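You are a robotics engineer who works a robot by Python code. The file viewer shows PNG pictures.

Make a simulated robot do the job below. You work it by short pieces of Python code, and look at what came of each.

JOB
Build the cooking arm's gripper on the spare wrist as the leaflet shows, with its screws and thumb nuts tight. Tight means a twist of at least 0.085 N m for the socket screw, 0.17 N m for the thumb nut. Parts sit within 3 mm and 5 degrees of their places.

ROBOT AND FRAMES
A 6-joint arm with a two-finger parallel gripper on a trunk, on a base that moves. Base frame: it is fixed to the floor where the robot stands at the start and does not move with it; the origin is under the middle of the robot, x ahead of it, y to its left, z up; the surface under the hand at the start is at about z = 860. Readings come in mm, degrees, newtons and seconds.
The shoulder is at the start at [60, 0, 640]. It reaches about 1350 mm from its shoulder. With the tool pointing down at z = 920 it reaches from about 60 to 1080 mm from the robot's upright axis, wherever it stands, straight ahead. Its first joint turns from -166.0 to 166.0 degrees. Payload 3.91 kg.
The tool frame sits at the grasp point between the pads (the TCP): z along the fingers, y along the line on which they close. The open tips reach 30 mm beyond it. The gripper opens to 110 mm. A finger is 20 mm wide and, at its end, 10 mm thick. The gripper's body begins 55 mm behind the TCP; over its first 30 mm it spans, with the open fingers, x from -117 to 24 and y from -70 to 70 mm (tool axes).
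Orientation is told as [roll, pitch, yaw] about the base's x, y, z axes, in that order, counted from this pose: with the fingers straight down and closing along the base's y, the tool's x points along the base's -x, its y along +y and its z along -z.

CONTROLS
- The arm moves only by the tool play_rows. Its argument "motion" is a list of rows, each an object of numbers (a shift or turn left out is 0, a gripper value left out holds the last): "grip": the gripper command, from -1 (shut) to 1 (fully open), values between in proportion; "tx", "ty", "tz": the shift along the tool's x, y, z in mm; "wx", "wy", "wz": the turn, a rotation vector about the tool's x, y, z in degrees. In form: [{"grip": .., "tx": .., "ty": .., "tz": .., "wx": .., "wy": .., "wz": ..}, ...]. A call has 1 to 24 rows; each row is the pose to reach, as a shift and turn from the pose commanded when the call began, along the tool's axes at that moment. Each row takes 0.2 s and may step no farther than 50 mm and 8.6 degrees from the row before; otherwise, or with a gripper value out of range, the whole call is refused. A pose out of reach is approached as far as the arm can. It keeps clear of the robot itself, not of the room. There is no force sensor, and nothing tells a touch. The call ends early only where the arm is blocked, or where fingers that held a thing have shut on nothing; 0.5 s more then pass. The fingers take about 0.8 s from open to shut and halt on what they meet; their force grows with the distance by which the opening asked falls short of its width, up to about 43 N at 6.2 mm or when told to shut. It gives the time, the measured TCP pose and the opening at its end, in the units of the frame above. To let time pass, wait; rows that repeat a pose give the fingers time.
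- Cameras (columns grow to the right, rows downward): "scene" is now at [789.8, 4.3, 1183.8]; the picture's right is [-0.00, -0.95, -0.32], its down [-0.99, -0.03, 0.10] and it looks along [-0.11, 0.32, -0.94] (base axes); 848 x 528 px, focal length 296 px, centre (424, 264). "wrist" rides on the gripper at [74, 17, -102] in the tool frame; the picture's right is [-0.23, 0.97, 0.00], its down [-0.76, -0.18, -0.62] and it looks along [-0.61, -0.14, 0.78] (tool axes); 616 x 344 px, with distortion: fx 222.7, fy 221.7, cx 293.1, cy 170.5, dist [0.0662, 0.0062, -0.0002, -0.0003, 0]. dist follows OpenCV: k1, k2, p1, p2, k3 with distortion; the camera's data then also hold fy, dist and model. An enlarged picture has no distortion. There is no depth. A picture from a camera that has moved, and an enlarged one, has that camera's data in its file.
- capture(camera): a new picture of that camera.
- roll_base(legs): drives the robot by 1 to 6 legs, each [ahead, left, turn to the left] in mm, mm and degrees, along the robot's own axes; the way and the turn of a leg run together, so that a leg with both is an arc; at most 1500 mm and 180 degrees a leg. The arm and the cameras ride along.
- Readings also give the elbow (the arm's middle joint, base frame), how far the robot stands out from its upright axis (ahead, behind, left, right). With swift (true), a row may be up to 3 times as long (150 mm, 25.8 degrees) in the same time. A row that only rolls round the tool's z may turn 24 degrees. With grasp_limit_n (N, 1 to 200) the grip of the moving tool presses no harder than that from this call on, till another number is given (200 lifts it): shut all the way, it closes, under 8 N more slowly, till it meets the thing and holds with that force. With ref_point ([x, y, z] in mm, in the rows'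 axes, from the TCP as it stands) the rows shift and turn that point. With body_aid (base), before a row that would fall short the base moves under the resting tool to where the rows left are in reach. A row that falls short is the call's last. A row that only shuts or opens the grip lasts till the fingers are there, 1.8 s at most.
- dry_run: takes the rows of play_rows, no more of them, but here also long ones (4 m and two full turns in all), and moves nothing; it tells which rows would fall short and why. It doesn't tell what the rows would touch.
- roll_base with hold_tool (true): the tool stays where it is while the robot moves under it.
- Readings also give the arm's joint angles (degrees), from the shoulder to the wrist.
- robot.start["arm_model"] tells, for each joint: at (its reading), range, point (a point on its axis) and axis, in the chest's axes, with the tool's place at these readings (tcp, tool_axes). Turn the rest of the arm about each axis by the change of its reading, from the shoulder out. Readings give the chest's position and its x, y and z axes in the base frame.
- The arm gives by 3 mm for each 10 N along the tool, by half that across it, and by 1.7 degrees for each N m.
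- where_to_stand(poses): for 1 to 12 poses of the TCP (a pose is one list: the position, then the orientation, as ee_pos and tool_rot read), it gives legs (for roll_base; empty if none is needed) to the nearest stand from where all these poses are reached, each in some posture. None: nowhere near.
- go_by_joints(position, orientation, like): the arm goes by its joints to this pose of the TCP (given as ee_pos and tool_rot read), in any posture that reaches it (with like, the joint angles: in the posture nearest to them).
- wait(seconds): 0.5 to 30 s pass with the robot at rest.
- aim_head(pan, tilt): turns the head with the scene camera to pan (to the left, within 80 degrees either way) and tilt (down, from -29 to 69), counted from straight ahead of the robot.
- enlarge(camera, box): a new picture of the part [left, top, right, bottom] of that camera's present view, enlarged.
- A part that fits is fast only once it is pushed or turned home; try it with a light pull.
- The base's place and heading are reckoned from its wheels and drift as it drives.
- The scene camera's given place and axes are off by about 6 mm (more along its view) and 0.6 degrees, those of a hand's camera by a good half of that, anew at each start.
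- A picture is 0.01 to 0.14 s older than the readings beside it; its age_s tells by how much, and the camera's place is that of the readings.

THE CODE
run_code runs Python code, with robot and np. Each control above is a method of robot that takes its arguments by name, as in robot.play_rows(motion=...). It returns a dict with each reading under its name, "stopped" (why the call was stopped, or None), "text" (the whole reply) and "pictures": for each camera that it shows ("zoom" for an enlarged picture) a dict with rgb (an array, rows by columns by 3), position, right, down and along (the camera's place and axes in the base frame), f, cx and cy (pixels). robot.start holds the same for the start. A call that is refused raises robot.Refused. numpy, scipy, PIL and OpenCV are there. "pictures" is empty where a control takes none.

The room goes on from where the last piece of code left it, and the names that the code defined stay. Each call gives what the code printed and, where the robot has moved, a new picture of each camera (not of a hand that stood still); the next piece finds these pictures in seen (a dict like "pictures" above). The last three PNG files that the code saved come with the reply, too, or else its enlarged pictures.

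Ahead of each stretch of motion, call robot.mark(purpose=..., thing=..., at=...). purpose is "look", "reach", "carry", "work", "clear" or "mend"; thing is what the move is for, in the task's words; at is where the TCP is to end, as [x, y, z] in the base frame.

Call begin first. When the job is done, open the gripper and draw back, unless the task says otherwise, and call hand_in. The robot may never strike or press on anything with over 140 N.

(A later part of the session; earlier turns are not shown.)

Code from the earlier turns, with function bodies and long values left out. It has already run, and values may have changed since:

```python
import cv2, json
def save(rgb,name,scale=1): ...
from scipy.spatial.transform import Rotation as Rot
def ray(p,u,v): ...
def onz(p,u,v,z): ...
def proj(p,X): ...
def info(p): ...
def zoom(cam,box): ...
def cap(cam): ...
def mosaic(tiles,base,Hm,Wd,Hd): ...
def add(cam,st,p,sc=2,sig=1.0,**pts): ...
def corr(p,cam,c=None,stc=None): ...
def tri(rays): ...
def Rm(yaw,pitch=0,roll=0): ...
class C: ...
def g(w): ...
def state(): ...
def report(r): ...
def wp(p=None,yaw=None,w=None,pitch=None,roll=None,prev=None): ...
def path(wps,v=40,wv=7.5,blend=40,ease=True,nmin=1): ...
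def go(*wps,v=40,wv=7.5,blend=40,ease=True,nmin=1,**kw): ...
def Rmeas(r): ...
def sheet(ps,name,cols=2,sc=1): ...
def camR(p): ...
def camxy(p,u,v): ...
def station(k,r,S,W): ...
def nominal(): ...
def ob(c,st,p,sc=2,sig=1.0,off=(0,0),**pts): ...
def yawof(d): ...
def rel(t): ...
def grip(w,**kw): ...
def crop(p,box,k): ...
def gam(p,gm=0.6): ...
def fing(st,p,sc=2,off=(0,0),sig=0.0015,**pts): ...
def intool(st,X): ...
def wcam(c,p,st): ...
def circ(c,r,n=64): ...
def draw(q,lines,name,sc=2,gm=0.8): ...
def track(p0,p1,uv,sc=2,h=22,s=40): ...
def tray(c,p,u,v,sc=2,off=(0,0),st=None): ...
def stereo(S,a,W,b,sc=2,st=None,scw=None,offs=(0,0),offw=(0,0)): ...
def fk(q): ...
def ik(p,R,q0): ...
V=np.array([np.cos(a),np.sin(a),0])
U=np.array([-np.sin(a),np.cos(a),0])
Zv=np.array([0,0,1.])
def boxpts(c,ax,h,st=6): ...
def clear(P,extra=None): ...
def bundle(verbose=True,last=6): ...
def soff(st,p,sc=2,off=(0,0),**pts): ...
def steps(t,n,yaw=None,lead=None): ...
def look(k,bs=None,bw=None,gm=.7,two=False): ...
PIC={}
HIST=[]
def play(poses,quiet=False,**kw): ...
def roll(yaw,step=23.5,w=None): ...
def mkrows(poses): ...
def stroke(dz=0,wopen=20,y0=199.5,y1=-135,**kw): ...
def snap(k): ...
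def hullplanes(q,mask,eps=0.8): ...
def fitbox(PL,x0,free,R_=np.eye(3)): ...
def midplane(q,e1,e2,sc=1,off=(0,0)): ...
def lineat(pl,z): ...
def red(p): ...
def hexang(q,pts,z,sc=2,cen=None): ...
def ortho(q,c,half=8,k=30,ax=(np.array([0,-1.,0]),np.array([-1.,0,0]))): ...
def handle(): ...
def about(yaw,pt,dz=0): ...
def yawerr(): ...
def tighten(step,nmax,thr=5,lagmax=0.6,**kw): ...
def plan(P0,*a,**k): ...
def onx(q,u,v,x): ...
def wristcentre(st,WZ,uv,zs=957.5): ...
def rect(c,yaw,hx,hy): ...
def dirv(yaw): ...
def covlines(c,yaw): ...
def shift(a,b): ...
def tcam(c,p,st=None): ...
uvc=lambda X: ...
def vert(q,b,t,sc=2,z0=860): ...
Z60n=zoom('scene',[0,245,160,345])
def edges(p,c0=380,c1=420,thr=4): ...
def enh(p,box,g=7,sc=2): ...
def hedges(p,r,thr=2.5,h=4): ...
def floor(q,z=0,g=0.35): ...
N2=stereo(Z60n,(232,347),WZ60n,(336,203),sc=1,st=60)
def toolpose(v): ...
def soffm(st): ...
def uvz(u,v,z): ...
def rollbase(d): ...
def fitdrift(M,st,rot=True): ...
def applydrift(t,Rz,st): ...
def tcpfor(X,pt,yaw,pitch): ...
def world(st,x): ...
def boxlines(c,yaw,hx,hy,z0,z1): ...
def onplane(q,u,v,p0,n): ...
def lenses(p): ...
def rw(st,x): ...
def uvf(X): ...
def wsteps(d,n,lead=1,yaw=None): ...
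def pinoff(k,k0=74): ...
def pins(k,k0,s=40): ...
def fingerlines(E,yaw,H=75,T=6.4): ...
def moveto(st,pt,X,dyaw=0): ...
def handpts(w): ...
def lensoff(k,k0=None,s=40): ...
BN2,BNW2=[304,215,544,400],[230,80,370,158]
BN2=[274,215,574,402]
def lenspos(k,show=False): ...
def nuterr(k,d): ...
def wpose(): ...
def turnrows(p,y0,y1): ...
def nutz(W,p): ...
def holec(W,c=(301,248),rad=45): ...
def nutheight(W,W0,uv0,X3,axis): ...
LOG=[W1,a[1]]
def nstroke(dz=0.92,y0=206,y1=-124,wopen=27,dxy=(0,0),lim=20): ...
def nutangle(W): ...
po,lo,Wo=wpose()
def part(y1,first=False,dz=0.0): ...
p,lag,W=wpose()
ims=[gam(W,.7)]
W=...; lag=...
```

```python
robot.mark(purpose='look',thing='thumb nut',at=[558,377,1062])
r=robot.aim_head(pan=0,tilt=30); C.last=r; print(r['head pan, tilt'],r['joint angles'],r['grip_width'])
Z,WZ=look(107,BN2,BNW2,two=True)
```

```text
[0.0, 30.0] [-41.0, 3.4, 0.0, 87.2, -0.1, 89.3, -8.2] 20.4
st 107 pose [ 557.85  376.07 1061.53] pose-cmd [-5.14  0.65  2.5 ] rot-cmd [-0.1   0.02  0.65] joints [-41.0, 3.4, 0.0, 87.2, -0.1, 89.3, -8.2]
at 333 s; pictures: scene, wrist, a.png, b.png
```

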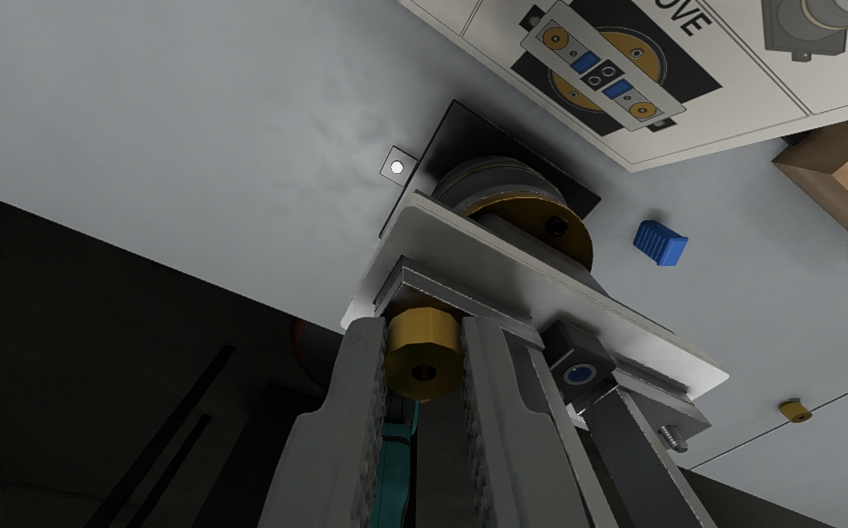

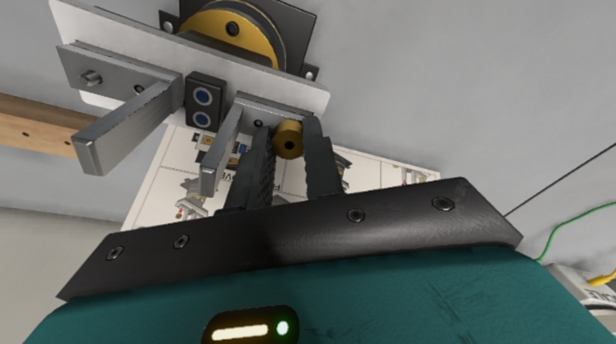

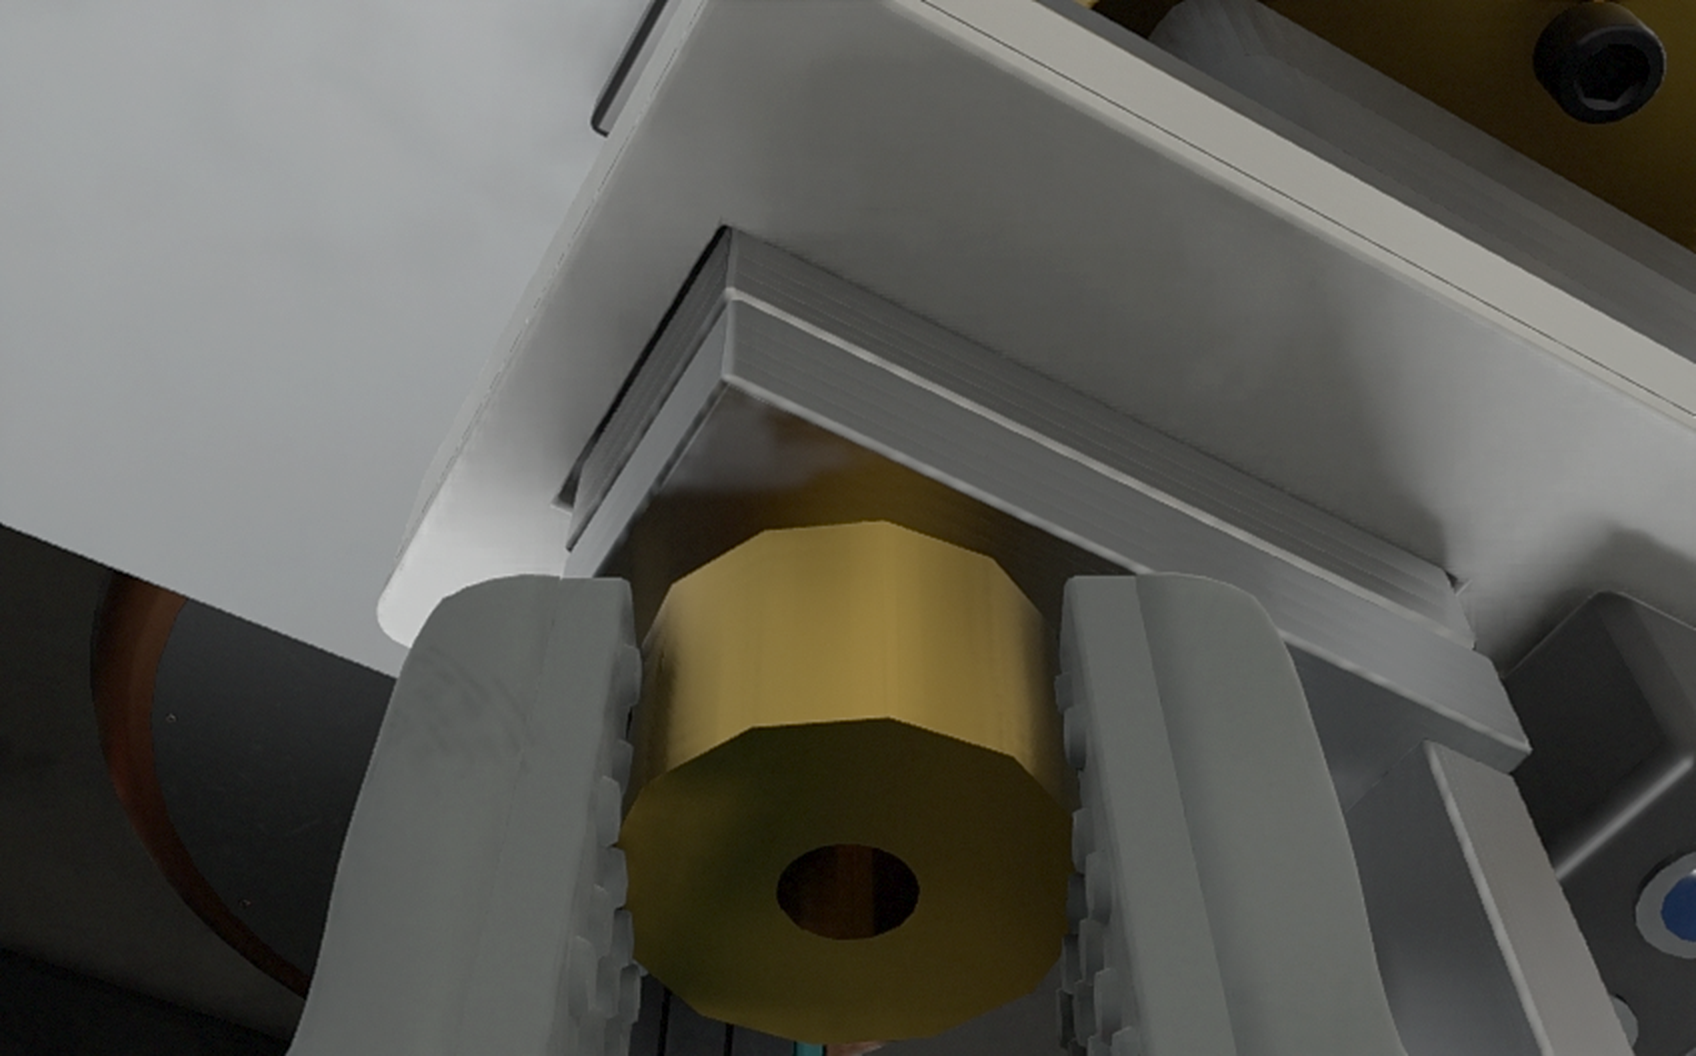

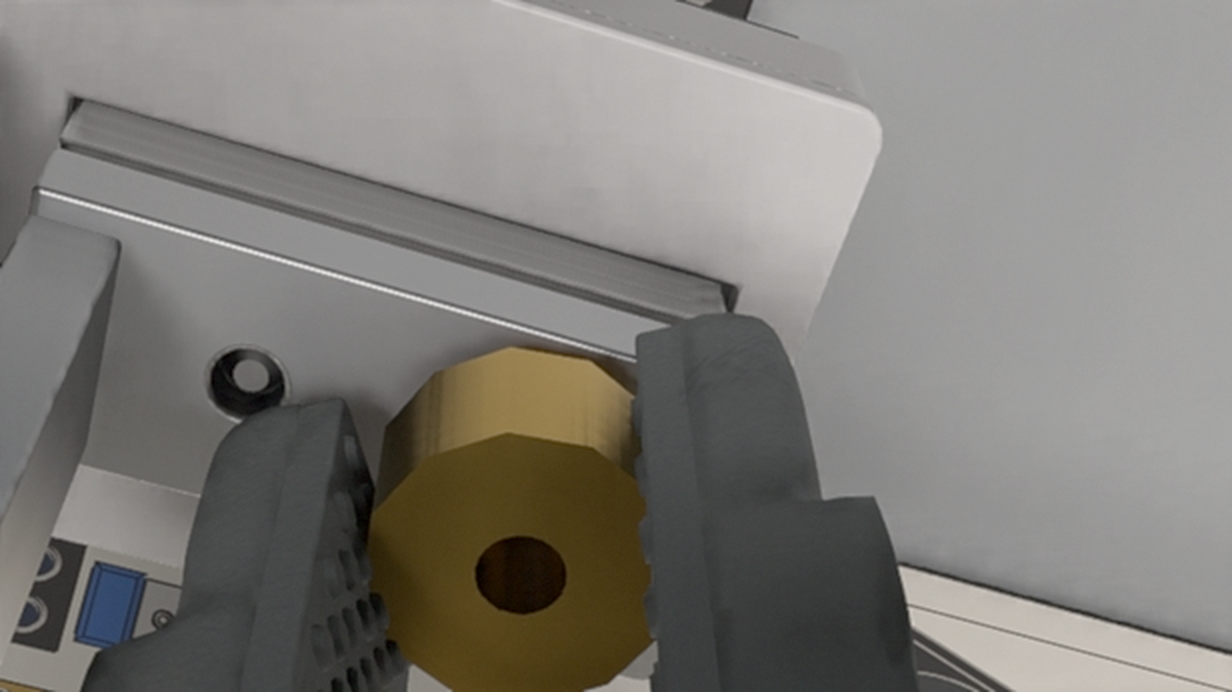

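```python
n=stereo(Z,(848,893),WZ,(520.5,575),st=107); N=world(107,n); print(n,N)
za=zoom('scene',[545,345,725,457]); wa=zoom('wrist',[70,55,230,144]); sheet([gam(za,.7),gam(wa,.7)],'a.png',sc=1)
qs,qw=wcam('s',Z,107),wcam('w',WZ,107)
for nm,q,uv,off in (('s corner',qs,(729,378),13.25*U+10.3*V),('s corner2',qs,(1529,750),-40*U+10.3*V),('w corner',qw,(37,190),-40*U-10.3*V),('w pin',qw,(251,376),-21.9*U),('w hole',qw,(248,383),-22*U)):
    X,er=tri([(N+off,Zv),ray(q,uv[0]/2,uv[1]/2)]); print(nm,N[2]-X[2],2*er[0])
q=tcam('s',PIC[101][2],101); c0=np.array([-1.33,-0.1,18.77]); print('body h',onplane(q,820/2,326/2,c0+[-11.15,0,0],np.array([1.,0,0]))[2]-18.77,onplane(q,815/2,565/2,c0+[-11.15,0,0],np.array([1.,0,0]))[2]-18.77)
q=wcam('s',Z60n,60); N60=world(60,N2)
_=draw(q,[circ(N60+[0,0,-h],r_) for h,r_ in ((17.4,7),(13.1,11.55))]+[(circ(N60+[0,0,-16.6],7.5),(255,0,0))],'b.png')
```

```text
[-1.07 -0.08 17.57  0.16] [ 558.6   376.8  1043.95]
a.png cell 900 600
s corner 19.601476964610356 0.27907624732524094
s corner2 18.77886558506725 0.7164262085535792
w corner 18.029345937567314 0.3375547748030338
w pin 18.630049515824567 0.02498528700570636
w hole 17.392415241379013 0.0053834208057652365
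body h 13.051254203664701 -0.12547811607120352
at 333 s; pictures: a.png, b.png
```

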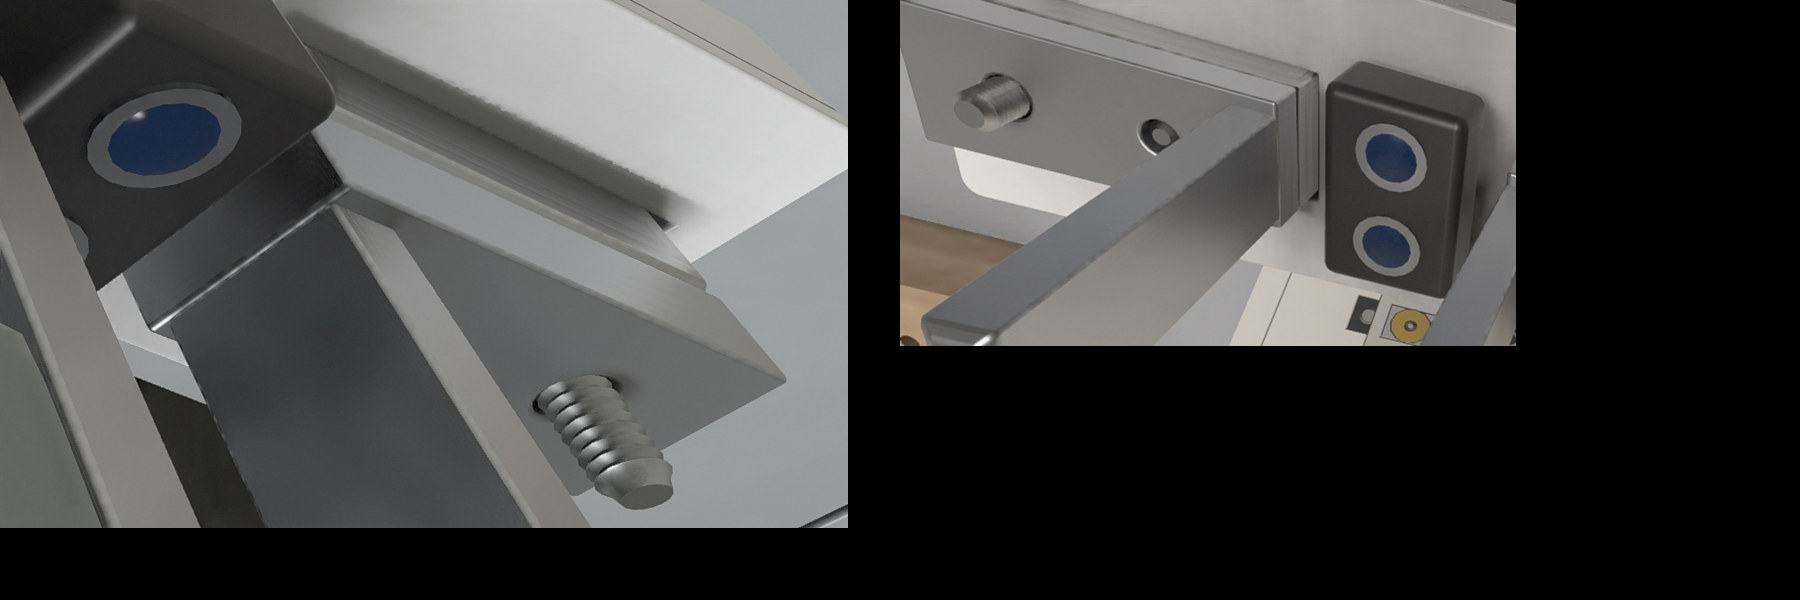

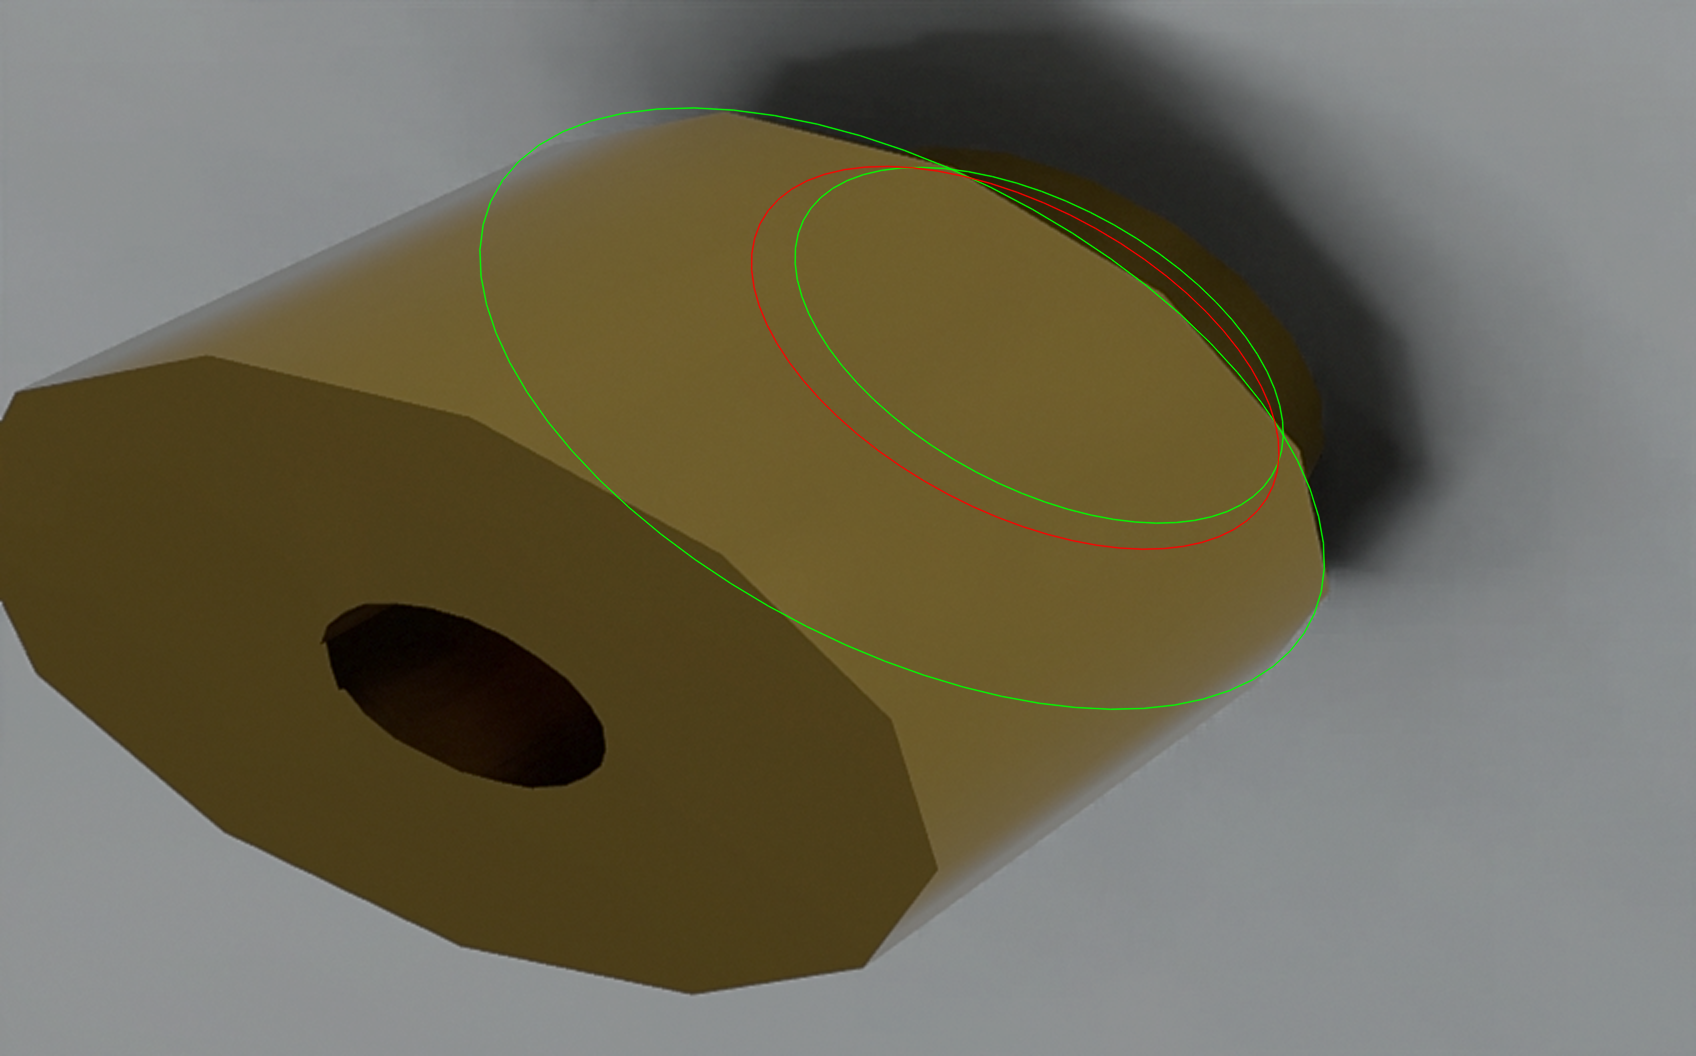

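```python
l=stereo(za,(165,139),wa,(486,246),sc=1,st=107); s=stereo(za,(647,497),wa,(70,114),sc=1,st=107); c1=stereo(za,(347,187),wa,(381,226),sc=1,st=107); c2=stereo(za,(153,329),wa,(377,102),sc=1,st=107)
for nm,x in (('lens',l),('studR',s),('foot c',c1),('foot c2',c2)): print(nm,uvf(N-world(107,x)),x[3])
q=tcam('s',PIC[93][2],93); h93=np.array([3.0,25,73.08]); t_=onz(q,700/2,406/2,73.08); print('foot thickness',onplane(q,715/2,348/2,t_,np.array([1.,0,0]))[2]-73.08, t_)
zn=zoom('scene',[354,325,495,413]); wn=zoom('wrist',[238,115,342,173]); save(gam(zn,.45)['rgb'],'a.png',2); save(gam(wn,.45)['rgb'],'b.png',2)
```

```text
lens [58.1  -8.21 17.01] 0.10105776842879378
studR [115.95  -0.4    9.88] 0.0910026169135148
foot c [ 75.72 -10.36  18.1 ] 0.20940312446456982
foot c2 [76.18 10.83 18.28] 0.5607834931287796
foot thickness 8.12939623821849 [-7.66 28.78 73.08]
at 333 s; pictures: a.png, b.png
```

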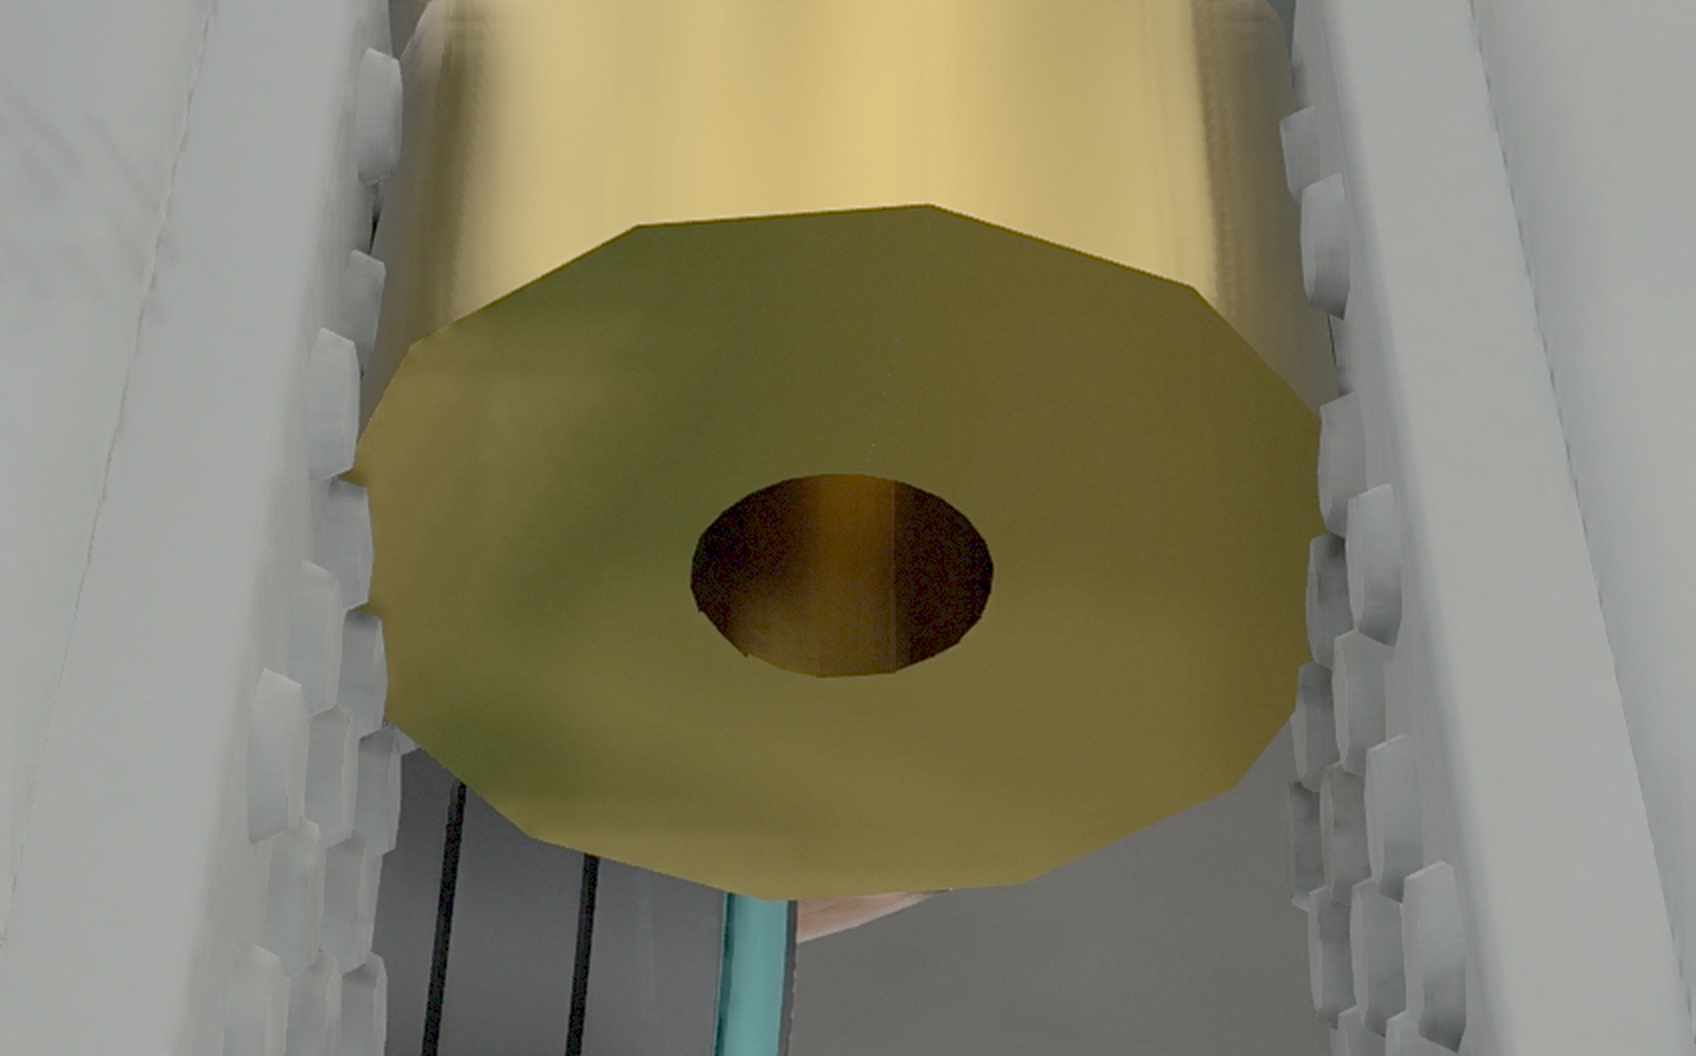

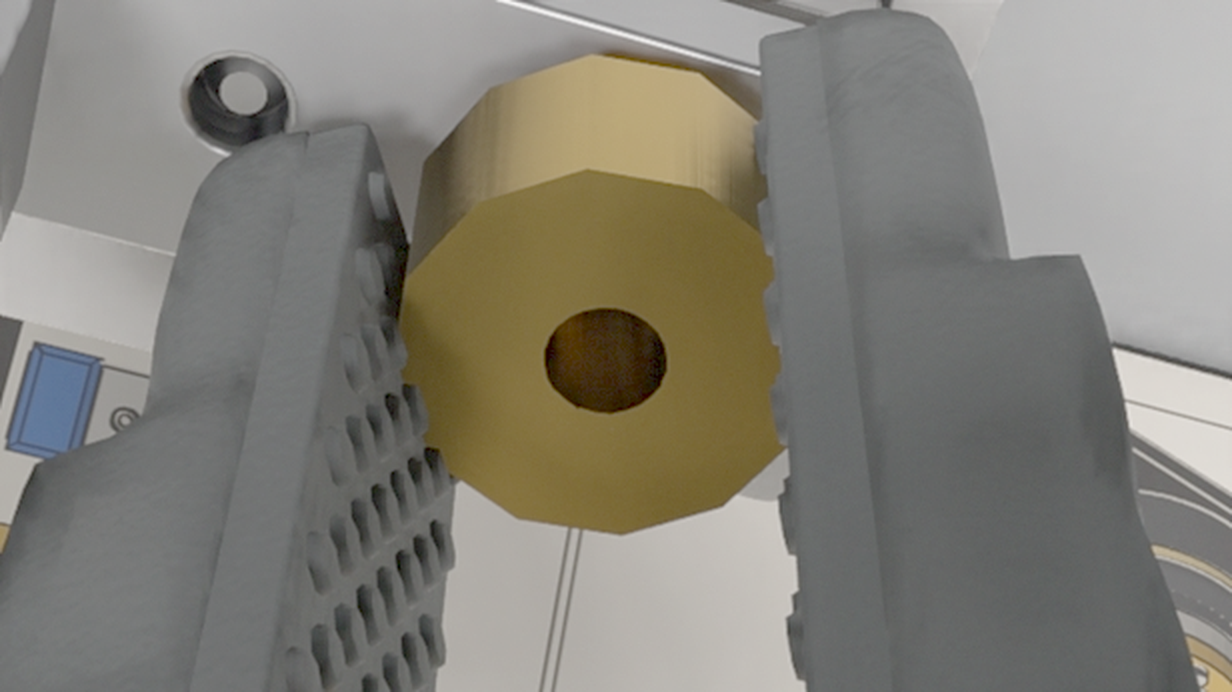

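```python
import inspect
zn=zoom('scene',[354,325,495,413]); wn=zoom('wrist',[230,95,350,162])
save(gam(zn,.7)['rgb'],'a.png',1); save(gam(wn,.7)['rgb'],'b.png',2)
S=robot.capture(camera='scene')['pictures']['scene']; save(S['rgb'],'c.png',1)
print(C.p,C.e,C.w); print(C.last['text'])
for h in HIST[-14:]: print(h[2],h[1][-1].round(1),np.round(h[3],1),np.round(h[4],2),h[5][-1],h[6])
```

```text
[ 562.98  375.42 1059.03] [49.  0.  0.] 0.0
t: 332.8
ee_pos: [563.6, 377.8, 1061.4]
tool_rot: [-0.1, 0.0, 49.3]
grip_width: 20.4
joint angles: [-41.0, 3.4, 0.0, 87.2, -0.1, 89.3, -8.2]
elbow: [148.2, 17.6, 1231.8]
robot x, y, heading: [26.0, -37.6, 0.1]
stands out: [636.0, 305.0, 519.0, 305.0]
chest position: [87.4, -37.5, 638.7]
chest axes: [[1.0, 0.0037, -0.0029], [-0.0037, 1.0, -0.0016], [0.0029, 0.0016, 1.0]]
head pan, tilt: [0.0, 30.0]
292.8 [ 563.   375.4 1063.4  206.     0.     0.    27. ] [ 562.8  377.4 1066.7] [   0.1    0.  -153.8] -165.1 27.0
296.8 [ 563.   375.4 1062.3 -124.     0.     0.     0. ] [ 561.7  378.7 1064. ] [   0.    -0.1 -124. ] 165.1 21.6
300.6 [ 563.   375.4 1062.3  206.     0.     0.    27. ] [ 562.2  379.  1064.5] [   0.1    0.  -153.5] -165.2 26.8
305.3 [ 563.   375.4 1061.2 -124.     0.     0.     0. ] [ 561.9  379.1 1063.5] [   0.1    0.2 -123.9] 165.1 20.6
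309.3 [ 563.   375.4 1061.2  206.     0.     0.    27. ] [ 563.2  377.6 1063.4] [  -0.2    0.1 -153.7] -165.2 26.8
313.3 [ 563.   375.4 1060.3 -124.     0.     0.     0. ] [ 563.1  380.6 1062. ] [   0.2    0.4 -124.1] 165.3 20.5
317.3 [ 563.   375.4 1060.3  206.     0.     0.    27. ] [ 562.3  378.9 1063.3] [   0.     0.1 -153.7] -165.1 26.6
321.3 [ 563.   375.4 1059.3 -124.     0.     0.     0. ] [ 563.   379.  1062.6] [   0.     0.2 -124.1] 165.2 21.4
325.3 [ 563.   375.4 1059.3  206.     0.     0.    27. ] [ 563.5  378.2 1061.9] [   0.2    0.  -153.6] -165.2 27.4
327.8 [ 563.   375.4 1059.   127.     0.     0.     0. ] [ 561.6  378.5 1060.2] [ -0.4   0.  127.4] -86.1 21.5
329.1 [ 563.   375.4 1059.    77.     0.     0.     0. ] [ 562.5  377.9 1062.3] [ 0.1  0.1 77.5] -36.4 21.8
329.7 [ 563.   375.4 1059.    77.     0.     0.     0. ] [ 562.5  377.8 1062.3] [ 0.2 -0.2 77.3] -36.2 21.5
330.5 [ 563.   375.4 1059.    63.     0.     0.     0. ] [ 562.2  378.2 1062.5] [-0.1  0.  63.3] -22.2 21.5
331.1 [ 563.   375.4 1059.    49.     0.     0.     0. ] [ 563.6  377.7 1061.4] [ 0.   0.1 49.5] -8.2 20.4
at 333 s; pictures: a.png, b.png, c.png
```

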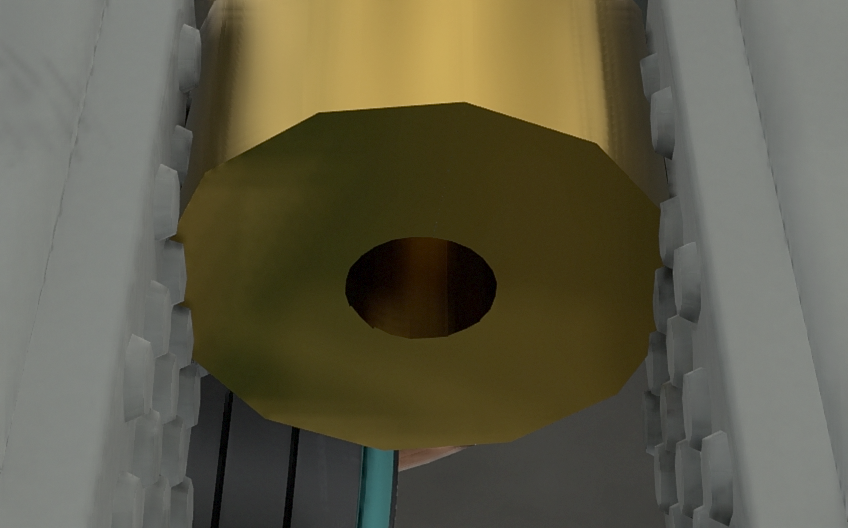

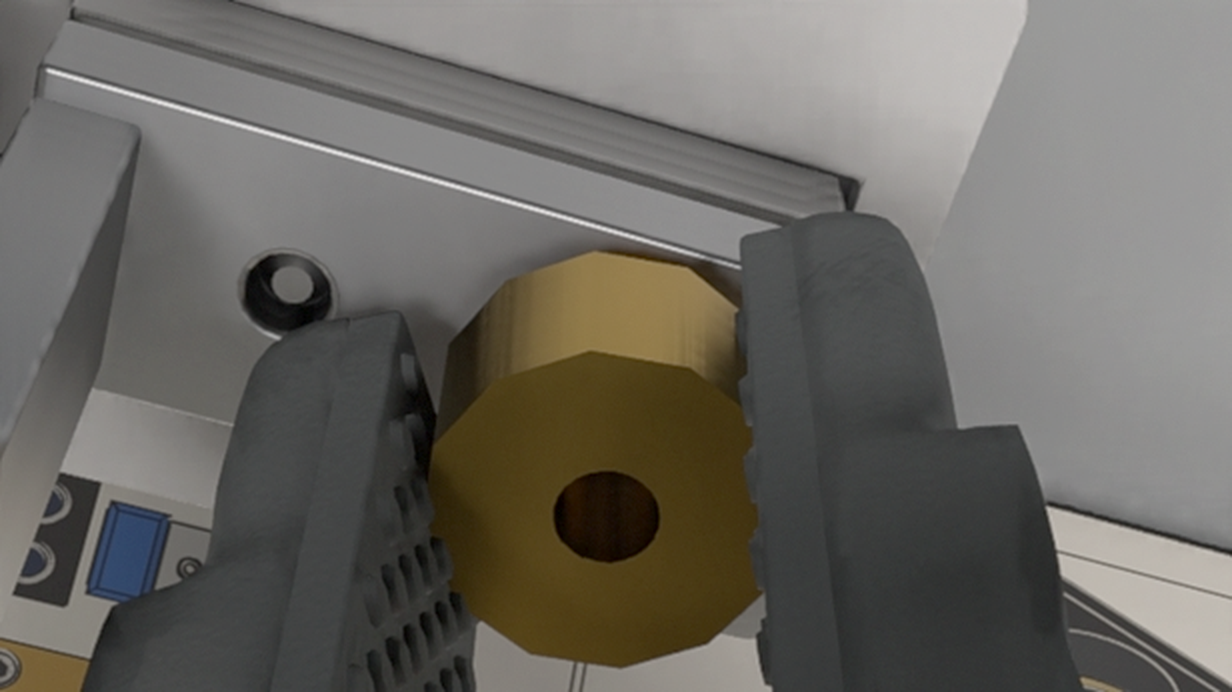

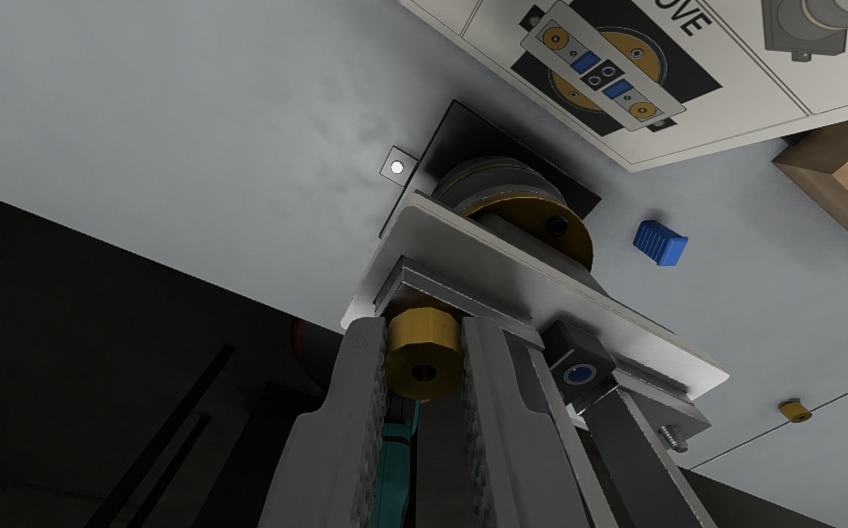

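```python
zn0,wn0=zn,wn
robot.mark(purpose='work',thing='left thumb nut',at=[float(x) for x in C.p])
P=roll(4,step=23.6); print(clear([np.r_[q[:6],22] for q in P]))
play(P,quiet=True); p,lag,W=wpose(); print(p,lag,C.last['grip_width'],C.last['tool_rot'],C.last['joint angles'])
zn=zoom('scene',[354,325,495,413]); wn=zoom('wrist',[230,95,350,162])
save(np.vstack([gam(zn0,.6)['rgb'],gam(zn,.6)['rgb']]),'a.png',1); save(np.hstack([gam(wn0,.6)['rgb'],gam(wn,.6)['rgb']]),'b.png',1)
```

```text
rows 2 clearance {'leaflet': (96, 1), 'asm': (1, 0), 'bladeR': (21, 1), 'bladeL': (2, 1)}
1
[ 557.08  377.02 1061.34] 0.6125704021072776 21.5 [0.1, 0.1, 4.3] [-40.9, 3.4, 0.0, 87.2, 0.1, 89.2, 36.9]
at 334 s; pictures: scene, wrist, a.png, b.png
```

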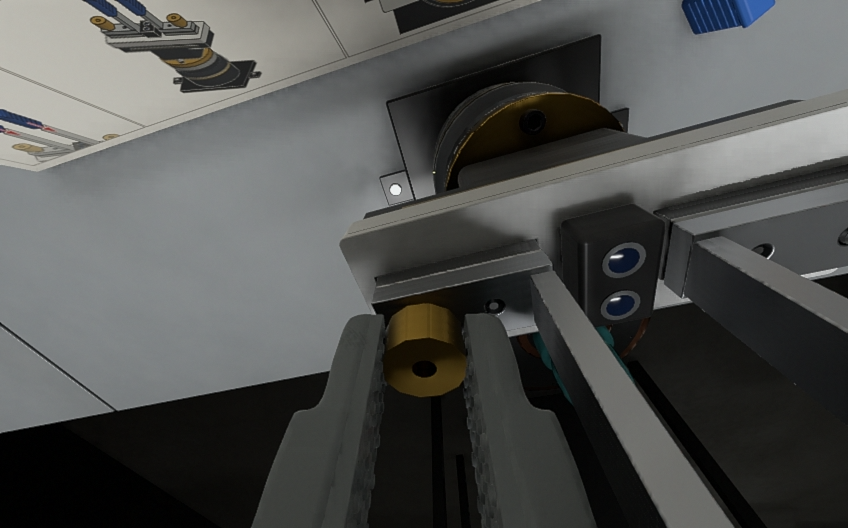

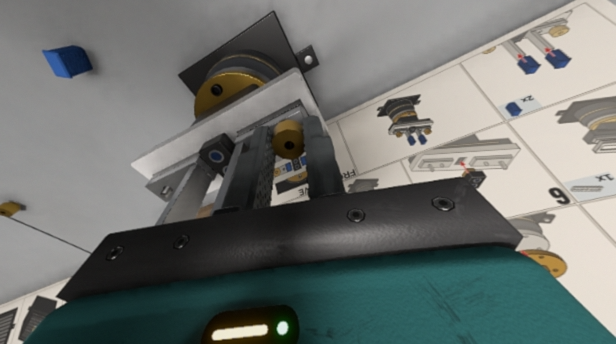

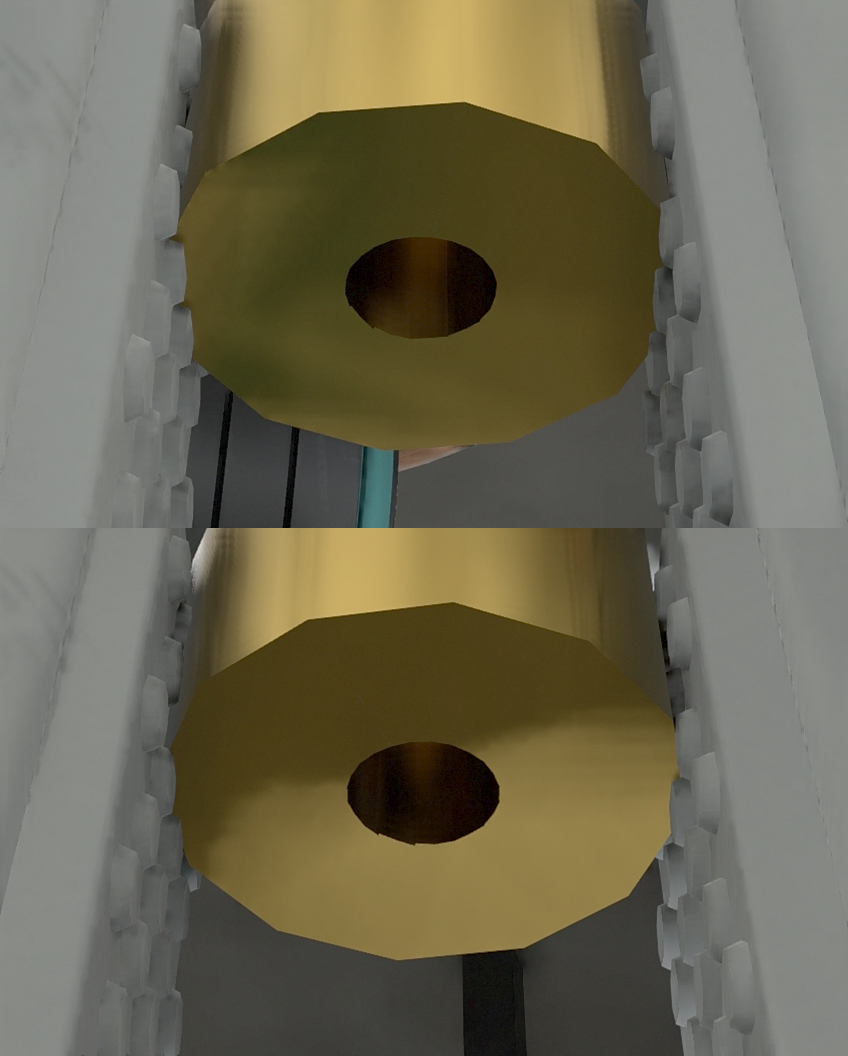

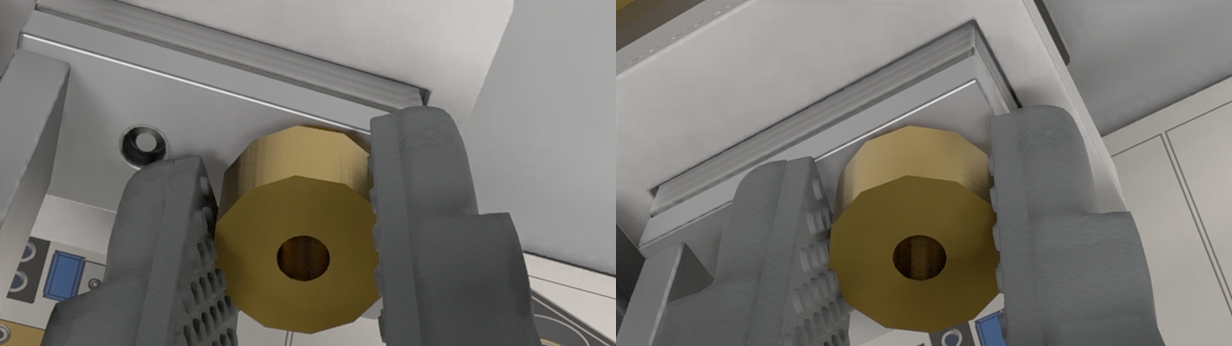

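```python
def notch(z,zt=17.8,show=None):
    q=tcam('s',z); g_=cv2.GaussianBlur(z['rgb'].astype(np.float32).sum(2),(0,0),1.0)
    c0=proj(q,np.array([[-1,0,zt]]))[0]
    # hole: dark blob nearest c0 using green channel
    G=cv2.GaussianBlur(z['rgb'][...,1].astype(np.float32),(0,0),1.2)
    o=ortho(q,np.array([-1,0,zt]),half=7,k=40,ax=(np.array([0,-1.,0]),np.array([1.,0,0])))['rgb']   # seen from above, hand's yaw direction up
    return o
o0=notch(zn0); o1=notch(zn)
save(np.hstack([gam(dict(rgb=o0),.5)['rgb'],gam(dict(rgb=o1),.5)['rgb']]),'a.png',1)
```

```text
at 334 s; pictures: a.png
```

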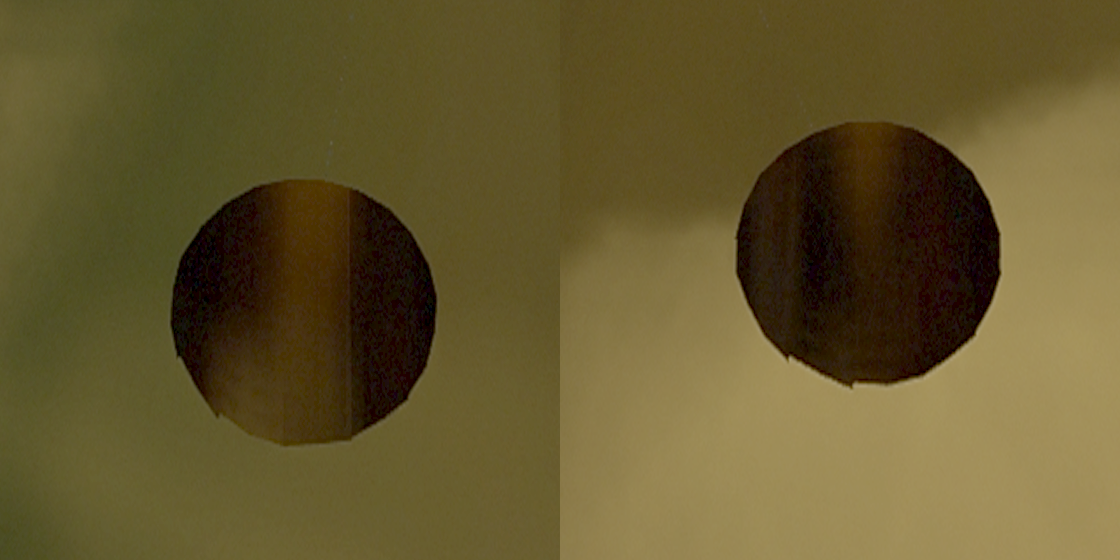

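```python
robot.mark(purpose='work',thing='left thumb nut',at=[float(x) for x in C.p])
Wo,W,p,lag=nstroke(dz=0.2,y0=192.5,y1=4,wopen=27,lim=200)
print(C.last['tool_rot'],C.last['joint angles'])
zn1=zn; zn=zoom('scene',[354,325,495,413]); o2=notch(zn)
save(np.hstack([gam(dict(rgb=o1),.5)['rgb'],gam(dict(rgb=o2),.5)['rgb']]),'a.png',1); save(gam(zn,.6)['rgb'],'b.png',1)
```

```text
t 339.4 open at [ 558.87  377.09 1062.06] 26.4 | end [ 556.71  377.34 1061.51] p-cmd [-6.27  1.92  2.69] lag 0.6 grip 21.7
[0.3, -0.1, 4.2] [-40.9, 3.2, 0.0, 87.5, 0.1, 88.8, 36.9]
at 339 s; pictures: scene, wrist, a.png, b.png
```

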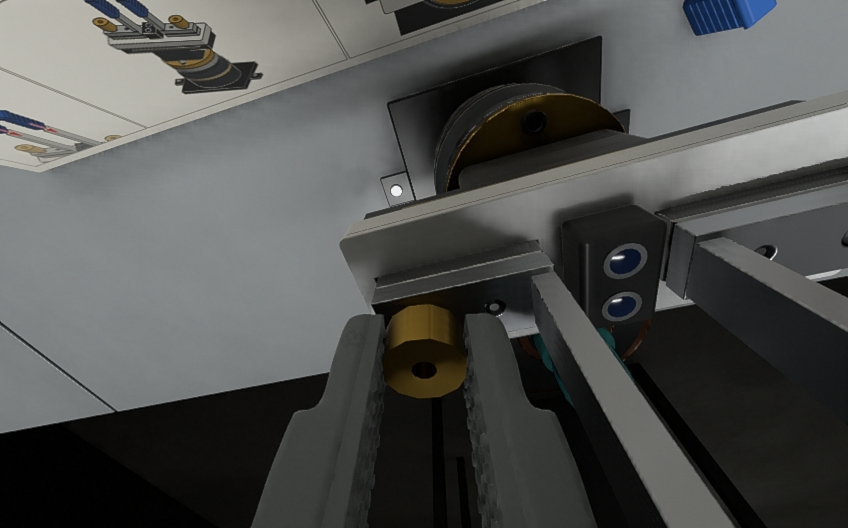

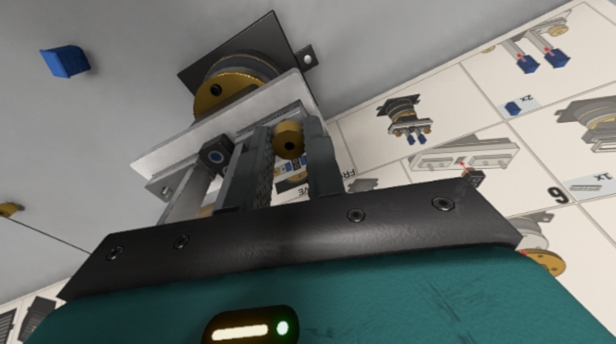

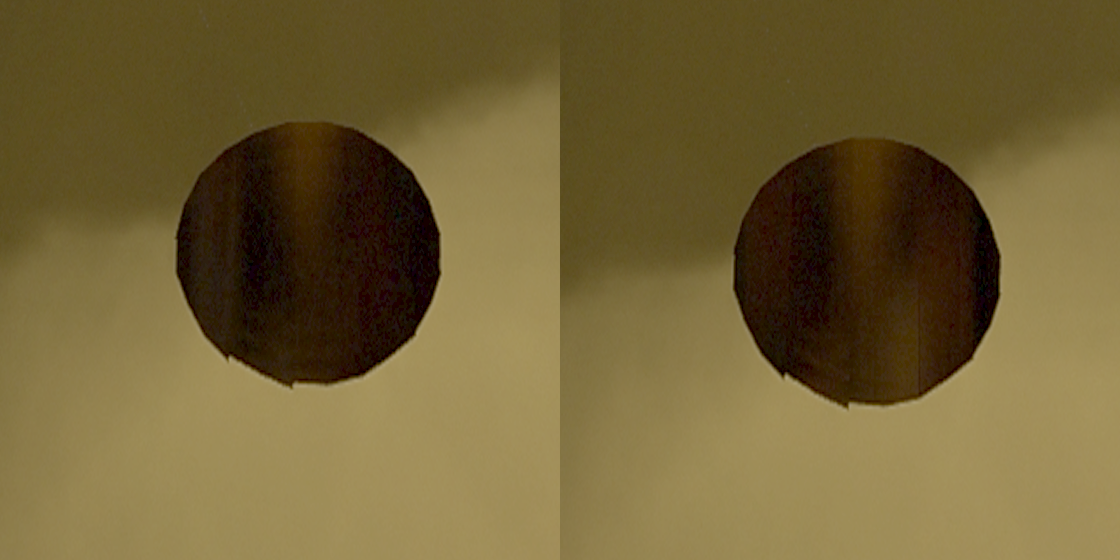

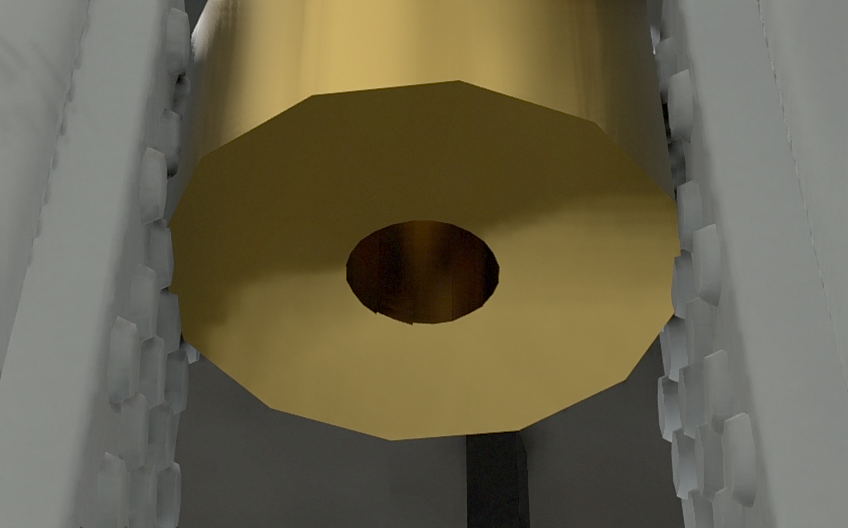

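```python
def four():
    return [('s',zoom('scene',[60,0,360,187])),('s',zoom('scene',[340,20,640,207])),('s',zoom('scene',[520,170,820,357])),('w',zoom('wrist',[360,10,610,150])),('w',zoom('wrist',[20,10,320,178]))]
A4=four(); r0=C.last; p0,l0,_=wpose()
robot.mark(purpose='clear',thing='left thumb nut',at=[float(C.p[0]),float(C.p[1]),1140.])
grip(27,quiet=True); B4=four(); p1,l1,_=wpose(); print(p0,l0,p1,l1,r0['joint angles'],C.last['joint angles'],C.last['tool_rot'])
from scipy.optimize import least_squares
def springback(A4,B4,deps=(170,190,90,200,200)):
    D=[]
    for (c,a),(c_,b),dp in zip(A4,B4,deps):
        ga,gb=[cv2.cvtColor(x['rgb'],cv2.COLOR_RGB2GRAY) for x in (a,b)]
        f=cv2.goodFeaturesToTrack(ga,40,0.05,10); g_,s_,e_=cv2.calcOpticalFlowPyrLK(ga,gb,f,None,winSize=(21,21)); ok=s_[:,0]>0
        q=tcam(c,a); uv=f[ok,0]+.5; d=q['along']+((uv[:,:1]-q['cx'])*q['right']+(uv[:,1:]-q['cy'])*q['down'])/q['f']; d/=np.linalg.norm(d,axis=1)[:,None]
        D.append((tcam(c,b),q['position']+dp*d,g_[ok,0]+.5)); print(c,np.median(g_[ok,0]-f[ok,0],0))
    def res(v): return np.concatenate([(proj(q,Rot.from_rotvec(v[:3],degrees=True).inv().apply(X-v[3:]))-uv).ravel() for q,X,uv in D])
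    s=least_squares(res,np.zeros(6),loss='soft_l1',f_scale=.3); print('tool motion rot',s.x[:3].round(3),'shift',s.x[3:].round(2),'rms',np.median(abs(s.fun)).round(2))
springback(A4,B4)
```

```text
[ 556.71  377.34 1061.51] 0.5975464896635361 [ 557.07  375.48 1060.58] 0.30199675696493367 [-40.9, 3.2, 0.0, 87.5, 0.1, 88.8, 36.9] [-40.9, 3.2, 0.0, 87.5, 0.0, 88.9, 37.1] [0.1, -0.1, 4.0]
s [-13.17   4.59]
s [-7.87  0.47]
s [-10.05   2.94]
w [ 7.24 -1.56]
w [ 2.86 -0.46]
tool motion rot [0.12 0.04 0.23] shift [-0.23 -0.97  0.51] rms 0.37
at 340 s; pictures: scene, wrist, 965_zoom.png, 966_zoom.png, 967_zoom.png
```

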